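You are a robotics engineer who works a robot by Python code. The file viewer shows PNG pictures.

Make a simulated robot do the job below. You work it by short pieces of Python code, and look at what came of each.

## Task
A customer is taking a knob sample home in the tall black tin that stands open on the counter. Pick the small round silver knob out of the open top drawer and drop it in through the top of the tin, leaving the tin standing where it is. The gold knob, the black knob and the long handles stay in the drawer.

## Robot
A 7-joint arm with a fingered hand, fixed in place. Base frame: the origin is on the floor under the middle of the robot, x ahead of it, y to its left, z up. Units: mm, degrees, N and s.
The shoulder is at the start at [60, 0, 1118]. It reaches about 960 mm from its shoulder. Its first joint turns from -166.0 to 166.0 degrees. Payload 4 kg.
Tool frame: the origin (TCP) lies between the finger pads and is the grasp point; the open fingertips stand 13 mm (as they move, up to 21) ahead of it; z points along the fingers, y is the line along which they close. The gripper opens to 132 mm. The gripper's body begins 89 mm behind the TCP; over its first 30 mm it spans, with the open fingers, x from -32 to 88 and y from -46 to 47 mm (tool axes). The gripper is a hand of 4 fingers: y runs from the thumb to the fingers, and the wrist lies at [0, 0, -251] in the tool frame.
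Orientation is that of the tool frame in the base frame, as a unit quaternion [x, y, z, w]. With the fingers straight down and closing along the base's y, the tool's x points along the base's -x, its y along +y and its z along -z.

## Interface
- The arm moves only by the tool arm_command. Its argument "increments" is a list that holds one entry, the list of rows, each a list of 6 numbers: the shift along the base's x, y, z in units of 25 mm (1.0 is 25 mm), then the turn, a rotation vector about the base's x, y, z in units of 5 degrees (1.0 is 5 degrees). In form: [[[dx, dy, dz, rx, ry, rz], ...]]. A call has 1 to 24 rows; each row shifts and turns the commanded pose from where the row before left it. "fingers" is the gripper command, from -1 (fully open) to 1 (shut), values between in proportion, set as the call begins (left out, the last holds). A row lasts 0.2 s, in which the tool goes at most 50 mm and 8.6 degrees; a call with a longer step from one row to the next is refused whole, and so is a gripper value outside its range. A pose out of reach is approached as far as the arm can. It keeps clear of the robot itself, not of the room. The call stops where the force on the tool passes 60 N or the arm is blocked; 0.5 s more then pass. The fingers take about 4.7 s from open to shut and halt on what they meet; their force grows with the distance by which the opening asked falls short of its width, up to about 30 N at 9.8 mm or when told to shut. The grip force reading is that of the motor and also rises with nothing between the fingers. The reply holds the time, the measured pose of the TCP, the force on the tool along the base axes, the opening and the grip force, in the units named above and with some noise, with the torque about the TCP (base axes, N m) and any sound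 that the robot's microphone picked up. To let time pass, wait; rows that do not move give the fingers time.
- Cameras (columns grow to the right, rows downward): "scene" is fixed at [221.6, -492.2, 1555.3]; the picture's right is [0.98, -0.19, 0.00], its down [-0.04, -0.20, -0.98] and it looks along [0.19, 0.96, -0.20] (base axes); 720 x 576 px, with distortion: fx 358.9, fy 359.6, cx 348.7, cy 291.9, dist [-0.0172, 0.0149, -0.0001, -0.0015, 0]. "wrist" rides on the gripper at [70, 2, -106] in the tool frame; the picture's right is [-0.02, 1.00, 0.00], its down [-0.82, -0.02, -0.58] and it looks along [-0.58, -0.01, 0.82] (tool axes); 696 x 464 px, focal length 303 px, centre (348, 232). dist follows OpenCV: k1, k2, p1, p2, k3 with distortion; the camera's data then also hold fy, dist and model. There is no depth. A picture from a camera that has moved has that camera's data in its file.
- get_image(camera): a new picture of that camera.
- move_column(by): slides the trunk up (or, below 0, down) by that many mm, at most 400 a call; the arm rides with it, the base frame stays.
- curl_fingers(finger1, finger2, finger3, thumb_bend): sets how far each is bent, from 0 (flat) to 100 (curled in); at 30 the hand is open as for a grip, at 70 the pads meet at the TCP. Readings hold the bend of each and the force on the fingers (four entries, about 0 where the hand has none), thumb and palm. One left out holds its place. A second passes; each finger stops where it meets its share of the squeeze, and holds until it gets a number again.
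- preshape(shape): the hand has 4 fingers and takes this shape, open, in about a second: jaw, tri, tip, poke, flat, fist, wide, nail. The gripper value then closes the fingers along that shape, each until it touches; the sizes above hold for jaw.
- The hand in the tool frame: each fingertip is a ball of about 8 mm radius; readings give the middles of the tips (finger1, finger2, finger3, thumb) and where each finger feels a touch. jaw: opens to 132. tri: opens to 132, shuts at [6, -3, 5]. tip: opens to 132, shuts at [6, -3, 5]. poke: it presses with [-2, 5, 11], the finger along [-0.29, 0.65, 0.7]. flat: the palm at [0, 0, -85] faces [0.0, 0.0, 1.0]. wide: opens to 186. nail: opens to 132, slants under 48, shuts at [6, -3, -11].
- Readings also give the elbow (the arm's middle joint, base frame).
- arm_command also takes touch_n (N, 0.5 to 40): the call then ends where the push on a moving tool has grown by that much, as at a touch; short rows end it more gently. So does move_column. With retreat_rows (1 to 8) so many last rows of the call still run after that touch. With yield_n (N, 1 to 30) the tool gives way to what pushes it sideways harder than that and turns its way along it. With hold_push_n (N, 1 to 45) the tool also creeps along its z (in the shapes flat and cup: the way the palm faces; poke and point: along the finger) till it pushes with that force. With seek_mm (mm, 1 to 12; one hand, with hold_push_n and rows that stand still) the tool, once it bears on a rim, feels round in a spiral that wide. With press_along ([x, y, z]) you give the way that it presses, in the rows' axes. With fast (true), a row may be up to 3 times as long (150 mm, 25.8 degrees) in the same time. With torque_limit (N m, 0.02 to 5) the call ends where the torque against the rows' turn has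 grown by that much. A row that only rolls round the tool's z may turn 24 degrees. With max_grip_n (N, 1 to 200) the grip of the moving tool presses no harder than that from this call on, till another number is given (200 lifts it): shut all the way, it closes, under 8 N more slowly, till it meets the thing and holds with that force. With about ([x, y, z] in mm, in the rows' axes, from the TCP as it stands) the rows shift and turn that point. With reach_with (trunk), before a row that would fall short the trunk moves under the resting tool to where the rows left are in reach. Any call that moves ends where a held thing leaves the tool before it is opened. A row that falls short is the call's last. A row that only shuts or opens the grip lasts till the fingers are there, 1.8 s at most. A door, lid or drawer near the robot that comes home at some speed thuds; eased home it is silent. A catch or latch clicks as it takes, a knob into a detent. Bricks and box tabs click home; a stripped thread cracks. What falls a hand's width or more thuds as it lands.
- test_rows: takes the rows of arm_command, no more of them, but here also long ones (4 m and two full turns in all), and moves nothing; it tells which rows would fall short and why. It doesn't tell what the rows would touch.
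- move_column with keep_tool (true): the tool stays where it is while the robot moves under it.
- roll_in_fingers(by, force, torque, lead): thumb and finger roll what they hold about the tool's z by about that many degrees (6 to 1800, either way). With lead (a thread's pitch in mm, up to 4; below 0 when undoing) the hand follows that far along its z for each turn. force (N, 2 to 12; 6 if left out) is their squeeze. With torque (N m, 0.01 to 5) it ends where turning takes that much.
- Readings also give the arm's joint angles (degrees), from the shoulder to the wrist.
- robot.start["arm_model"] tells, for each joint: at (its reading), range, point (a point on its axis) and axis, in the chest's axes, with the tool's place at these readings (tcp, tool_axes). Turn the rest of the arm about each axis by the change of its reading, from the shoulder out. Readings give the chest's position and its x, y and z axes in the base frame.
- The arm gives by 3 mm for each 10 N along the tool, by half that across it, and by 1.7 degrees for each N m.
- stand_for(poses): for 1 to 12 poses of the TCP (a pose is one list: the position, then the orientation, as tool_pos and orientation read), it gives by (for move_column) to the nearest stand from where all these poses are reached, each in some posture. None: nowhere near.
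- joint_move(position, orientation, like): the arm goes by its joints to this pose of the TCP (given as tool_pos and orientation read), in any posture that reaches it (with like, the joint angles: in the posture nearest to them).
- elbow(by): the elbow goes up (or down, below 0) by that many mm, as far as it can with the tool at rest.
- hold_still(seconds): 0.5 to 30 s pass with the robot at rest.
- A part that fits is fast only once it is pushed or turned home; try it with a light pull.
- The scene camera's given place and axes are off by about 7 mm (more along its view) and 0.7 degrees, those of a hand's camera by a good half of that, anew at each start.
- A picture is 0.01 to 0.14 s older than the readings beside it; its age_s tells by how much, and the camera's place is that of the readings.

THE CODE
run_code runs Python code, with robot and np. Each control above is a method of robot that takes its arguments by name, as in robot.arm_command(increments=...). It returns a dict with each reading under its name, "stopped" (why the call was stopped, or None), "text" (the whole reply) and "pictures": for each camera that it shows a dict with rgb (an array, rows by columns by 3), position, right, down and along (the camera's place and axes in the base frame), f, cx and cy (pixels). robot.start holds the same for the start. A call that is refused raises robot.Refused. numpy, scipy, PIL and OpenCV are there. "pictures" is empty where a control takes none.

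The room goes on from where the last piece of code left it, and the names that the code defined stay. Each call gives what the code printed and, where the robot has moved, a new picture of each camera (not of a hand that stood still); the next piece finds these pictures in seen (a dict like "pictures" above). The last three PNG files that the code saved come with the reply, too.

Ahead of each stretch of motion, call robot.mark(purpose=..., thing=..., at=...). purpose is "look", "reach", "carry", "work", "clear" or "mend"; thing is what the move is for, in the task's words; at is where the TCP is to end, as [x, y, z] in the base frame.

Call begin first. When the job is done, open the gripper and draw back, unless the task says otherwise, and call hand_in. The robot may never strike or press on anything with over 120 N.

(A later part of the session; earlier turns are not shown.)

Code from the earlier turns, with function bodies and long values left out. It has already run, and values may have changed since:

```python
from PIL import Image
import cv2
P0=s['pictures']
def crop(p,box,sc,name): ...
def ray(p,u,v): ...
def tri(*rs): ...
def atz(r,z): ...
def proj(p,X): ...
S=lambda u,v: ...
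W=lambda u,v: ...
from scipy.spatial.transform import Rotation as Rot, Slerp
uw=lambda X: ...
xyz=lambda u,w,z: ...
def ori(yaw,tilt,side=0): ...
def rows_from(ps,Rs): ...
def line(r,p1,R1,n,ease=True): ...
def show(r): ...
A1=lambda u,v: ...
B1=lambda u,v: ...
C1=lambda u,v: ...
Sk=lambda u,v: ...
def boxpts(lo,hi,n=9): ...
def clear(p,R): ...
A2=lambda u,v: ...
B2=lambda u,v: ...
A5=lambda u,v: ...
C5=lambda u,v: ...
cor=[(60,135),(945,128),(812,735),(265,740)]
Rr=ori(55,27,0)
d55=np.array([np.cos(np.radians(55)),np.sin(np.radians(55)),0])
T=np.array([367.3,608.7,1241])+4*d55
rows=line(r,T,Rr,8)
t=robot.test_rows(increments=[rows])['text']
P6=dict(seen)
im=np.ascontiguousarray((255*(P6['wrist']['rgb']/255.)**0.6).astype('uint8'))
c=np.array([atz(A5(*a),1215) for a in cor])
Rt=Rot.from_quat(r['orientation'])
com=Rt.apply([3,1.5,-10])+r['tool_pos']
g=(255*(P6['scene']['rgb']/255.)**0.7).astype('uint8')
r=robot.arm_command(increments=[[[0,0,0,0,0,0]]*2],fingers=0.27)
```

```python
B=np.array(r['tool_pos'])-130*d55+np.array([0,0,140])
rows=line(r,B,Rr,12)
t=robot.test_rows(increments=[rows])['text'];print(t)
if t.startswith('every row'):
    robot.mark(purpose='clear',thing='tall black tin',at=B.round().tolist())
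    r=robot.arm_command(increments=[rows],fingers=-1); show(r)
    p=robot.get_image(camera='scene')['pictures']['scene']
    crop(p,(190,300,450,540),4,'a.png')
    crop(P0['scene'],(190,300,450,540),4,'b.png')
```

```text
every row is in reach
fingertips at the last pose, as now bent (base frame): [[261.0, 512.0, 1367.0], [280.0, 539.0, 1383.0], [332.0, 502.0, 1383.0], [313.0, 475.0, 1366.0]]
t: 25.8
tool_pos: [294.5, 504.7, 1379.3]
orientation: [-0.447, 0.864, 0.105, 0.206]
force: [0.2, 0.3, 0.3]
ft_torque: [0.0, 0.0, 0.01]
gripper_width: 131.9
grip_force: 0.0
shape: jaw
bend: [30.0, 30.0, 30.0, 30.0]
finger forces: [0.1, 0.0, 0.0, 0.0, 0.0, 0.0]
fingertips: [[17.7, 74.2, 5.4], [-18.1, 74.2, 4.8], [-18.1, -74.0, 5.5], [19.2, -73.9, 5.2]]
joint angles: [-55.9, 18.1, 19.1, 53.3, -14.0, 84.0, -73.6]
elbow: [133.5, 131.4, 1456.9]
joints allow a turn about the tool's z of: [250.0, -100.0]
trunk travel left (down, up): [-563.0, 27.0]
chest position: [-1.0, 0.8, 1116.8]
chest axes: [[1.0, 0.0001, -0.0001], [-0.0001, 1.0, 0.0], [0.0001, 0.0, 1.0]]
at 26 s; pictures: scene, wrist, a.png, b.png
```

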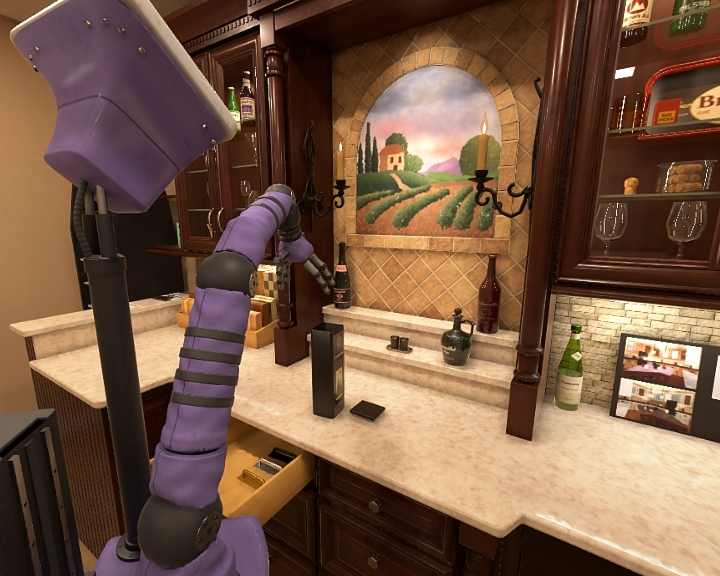

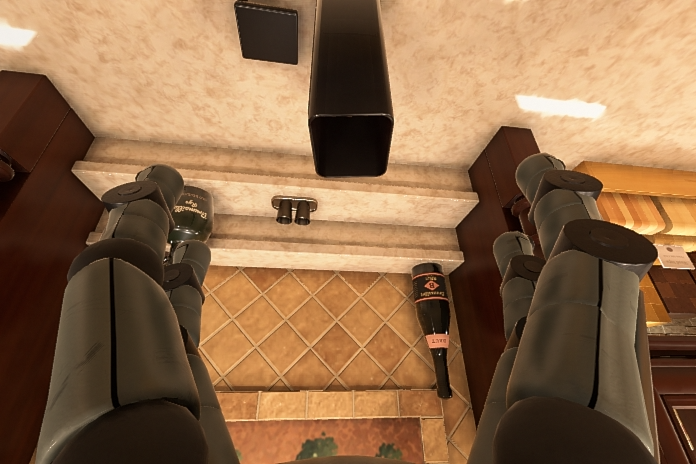

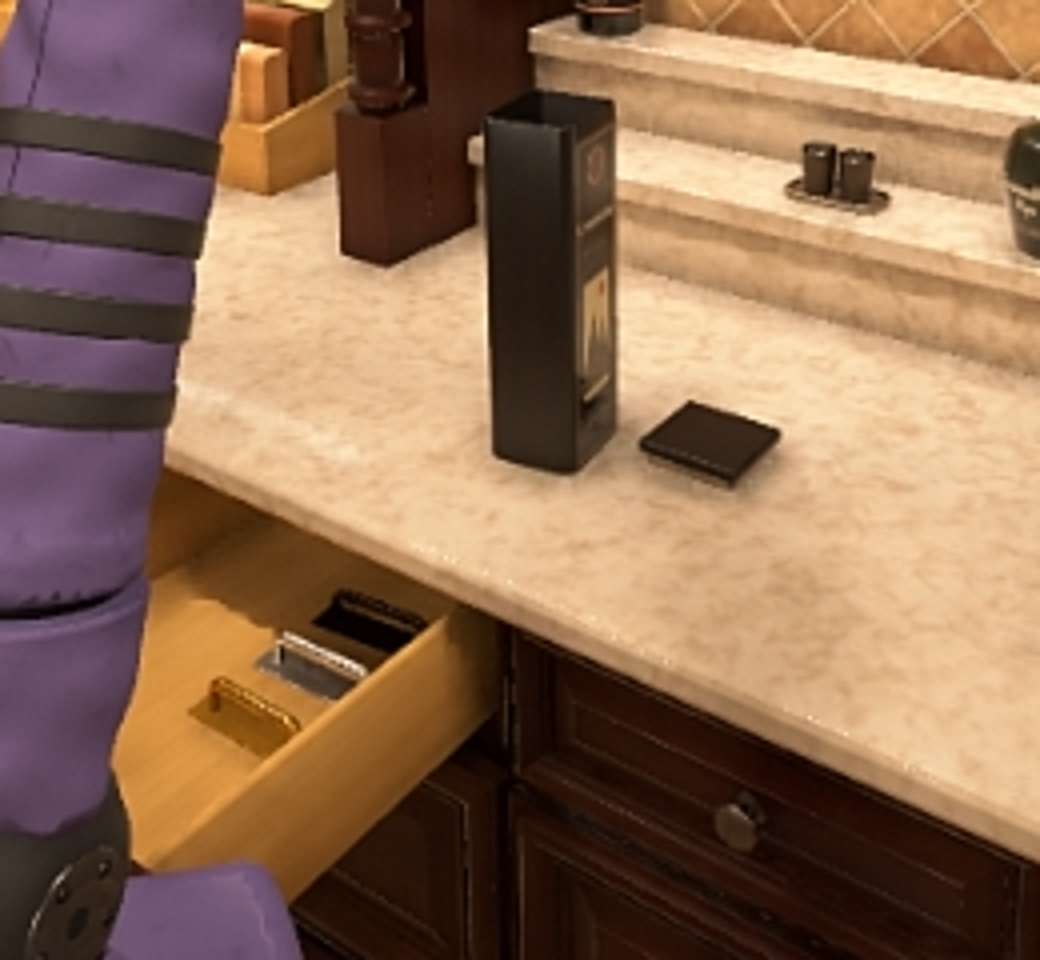

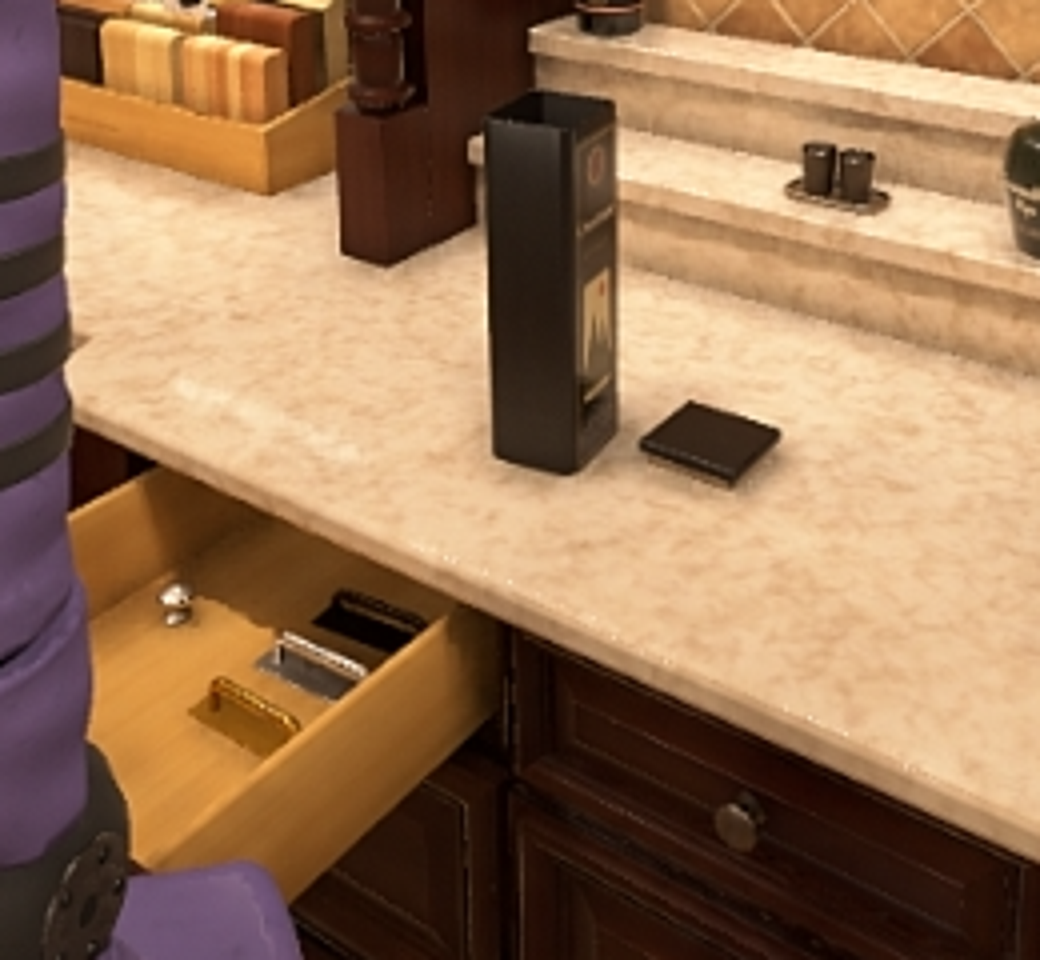

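Request:
hand_in()

```text
Handed in.
```

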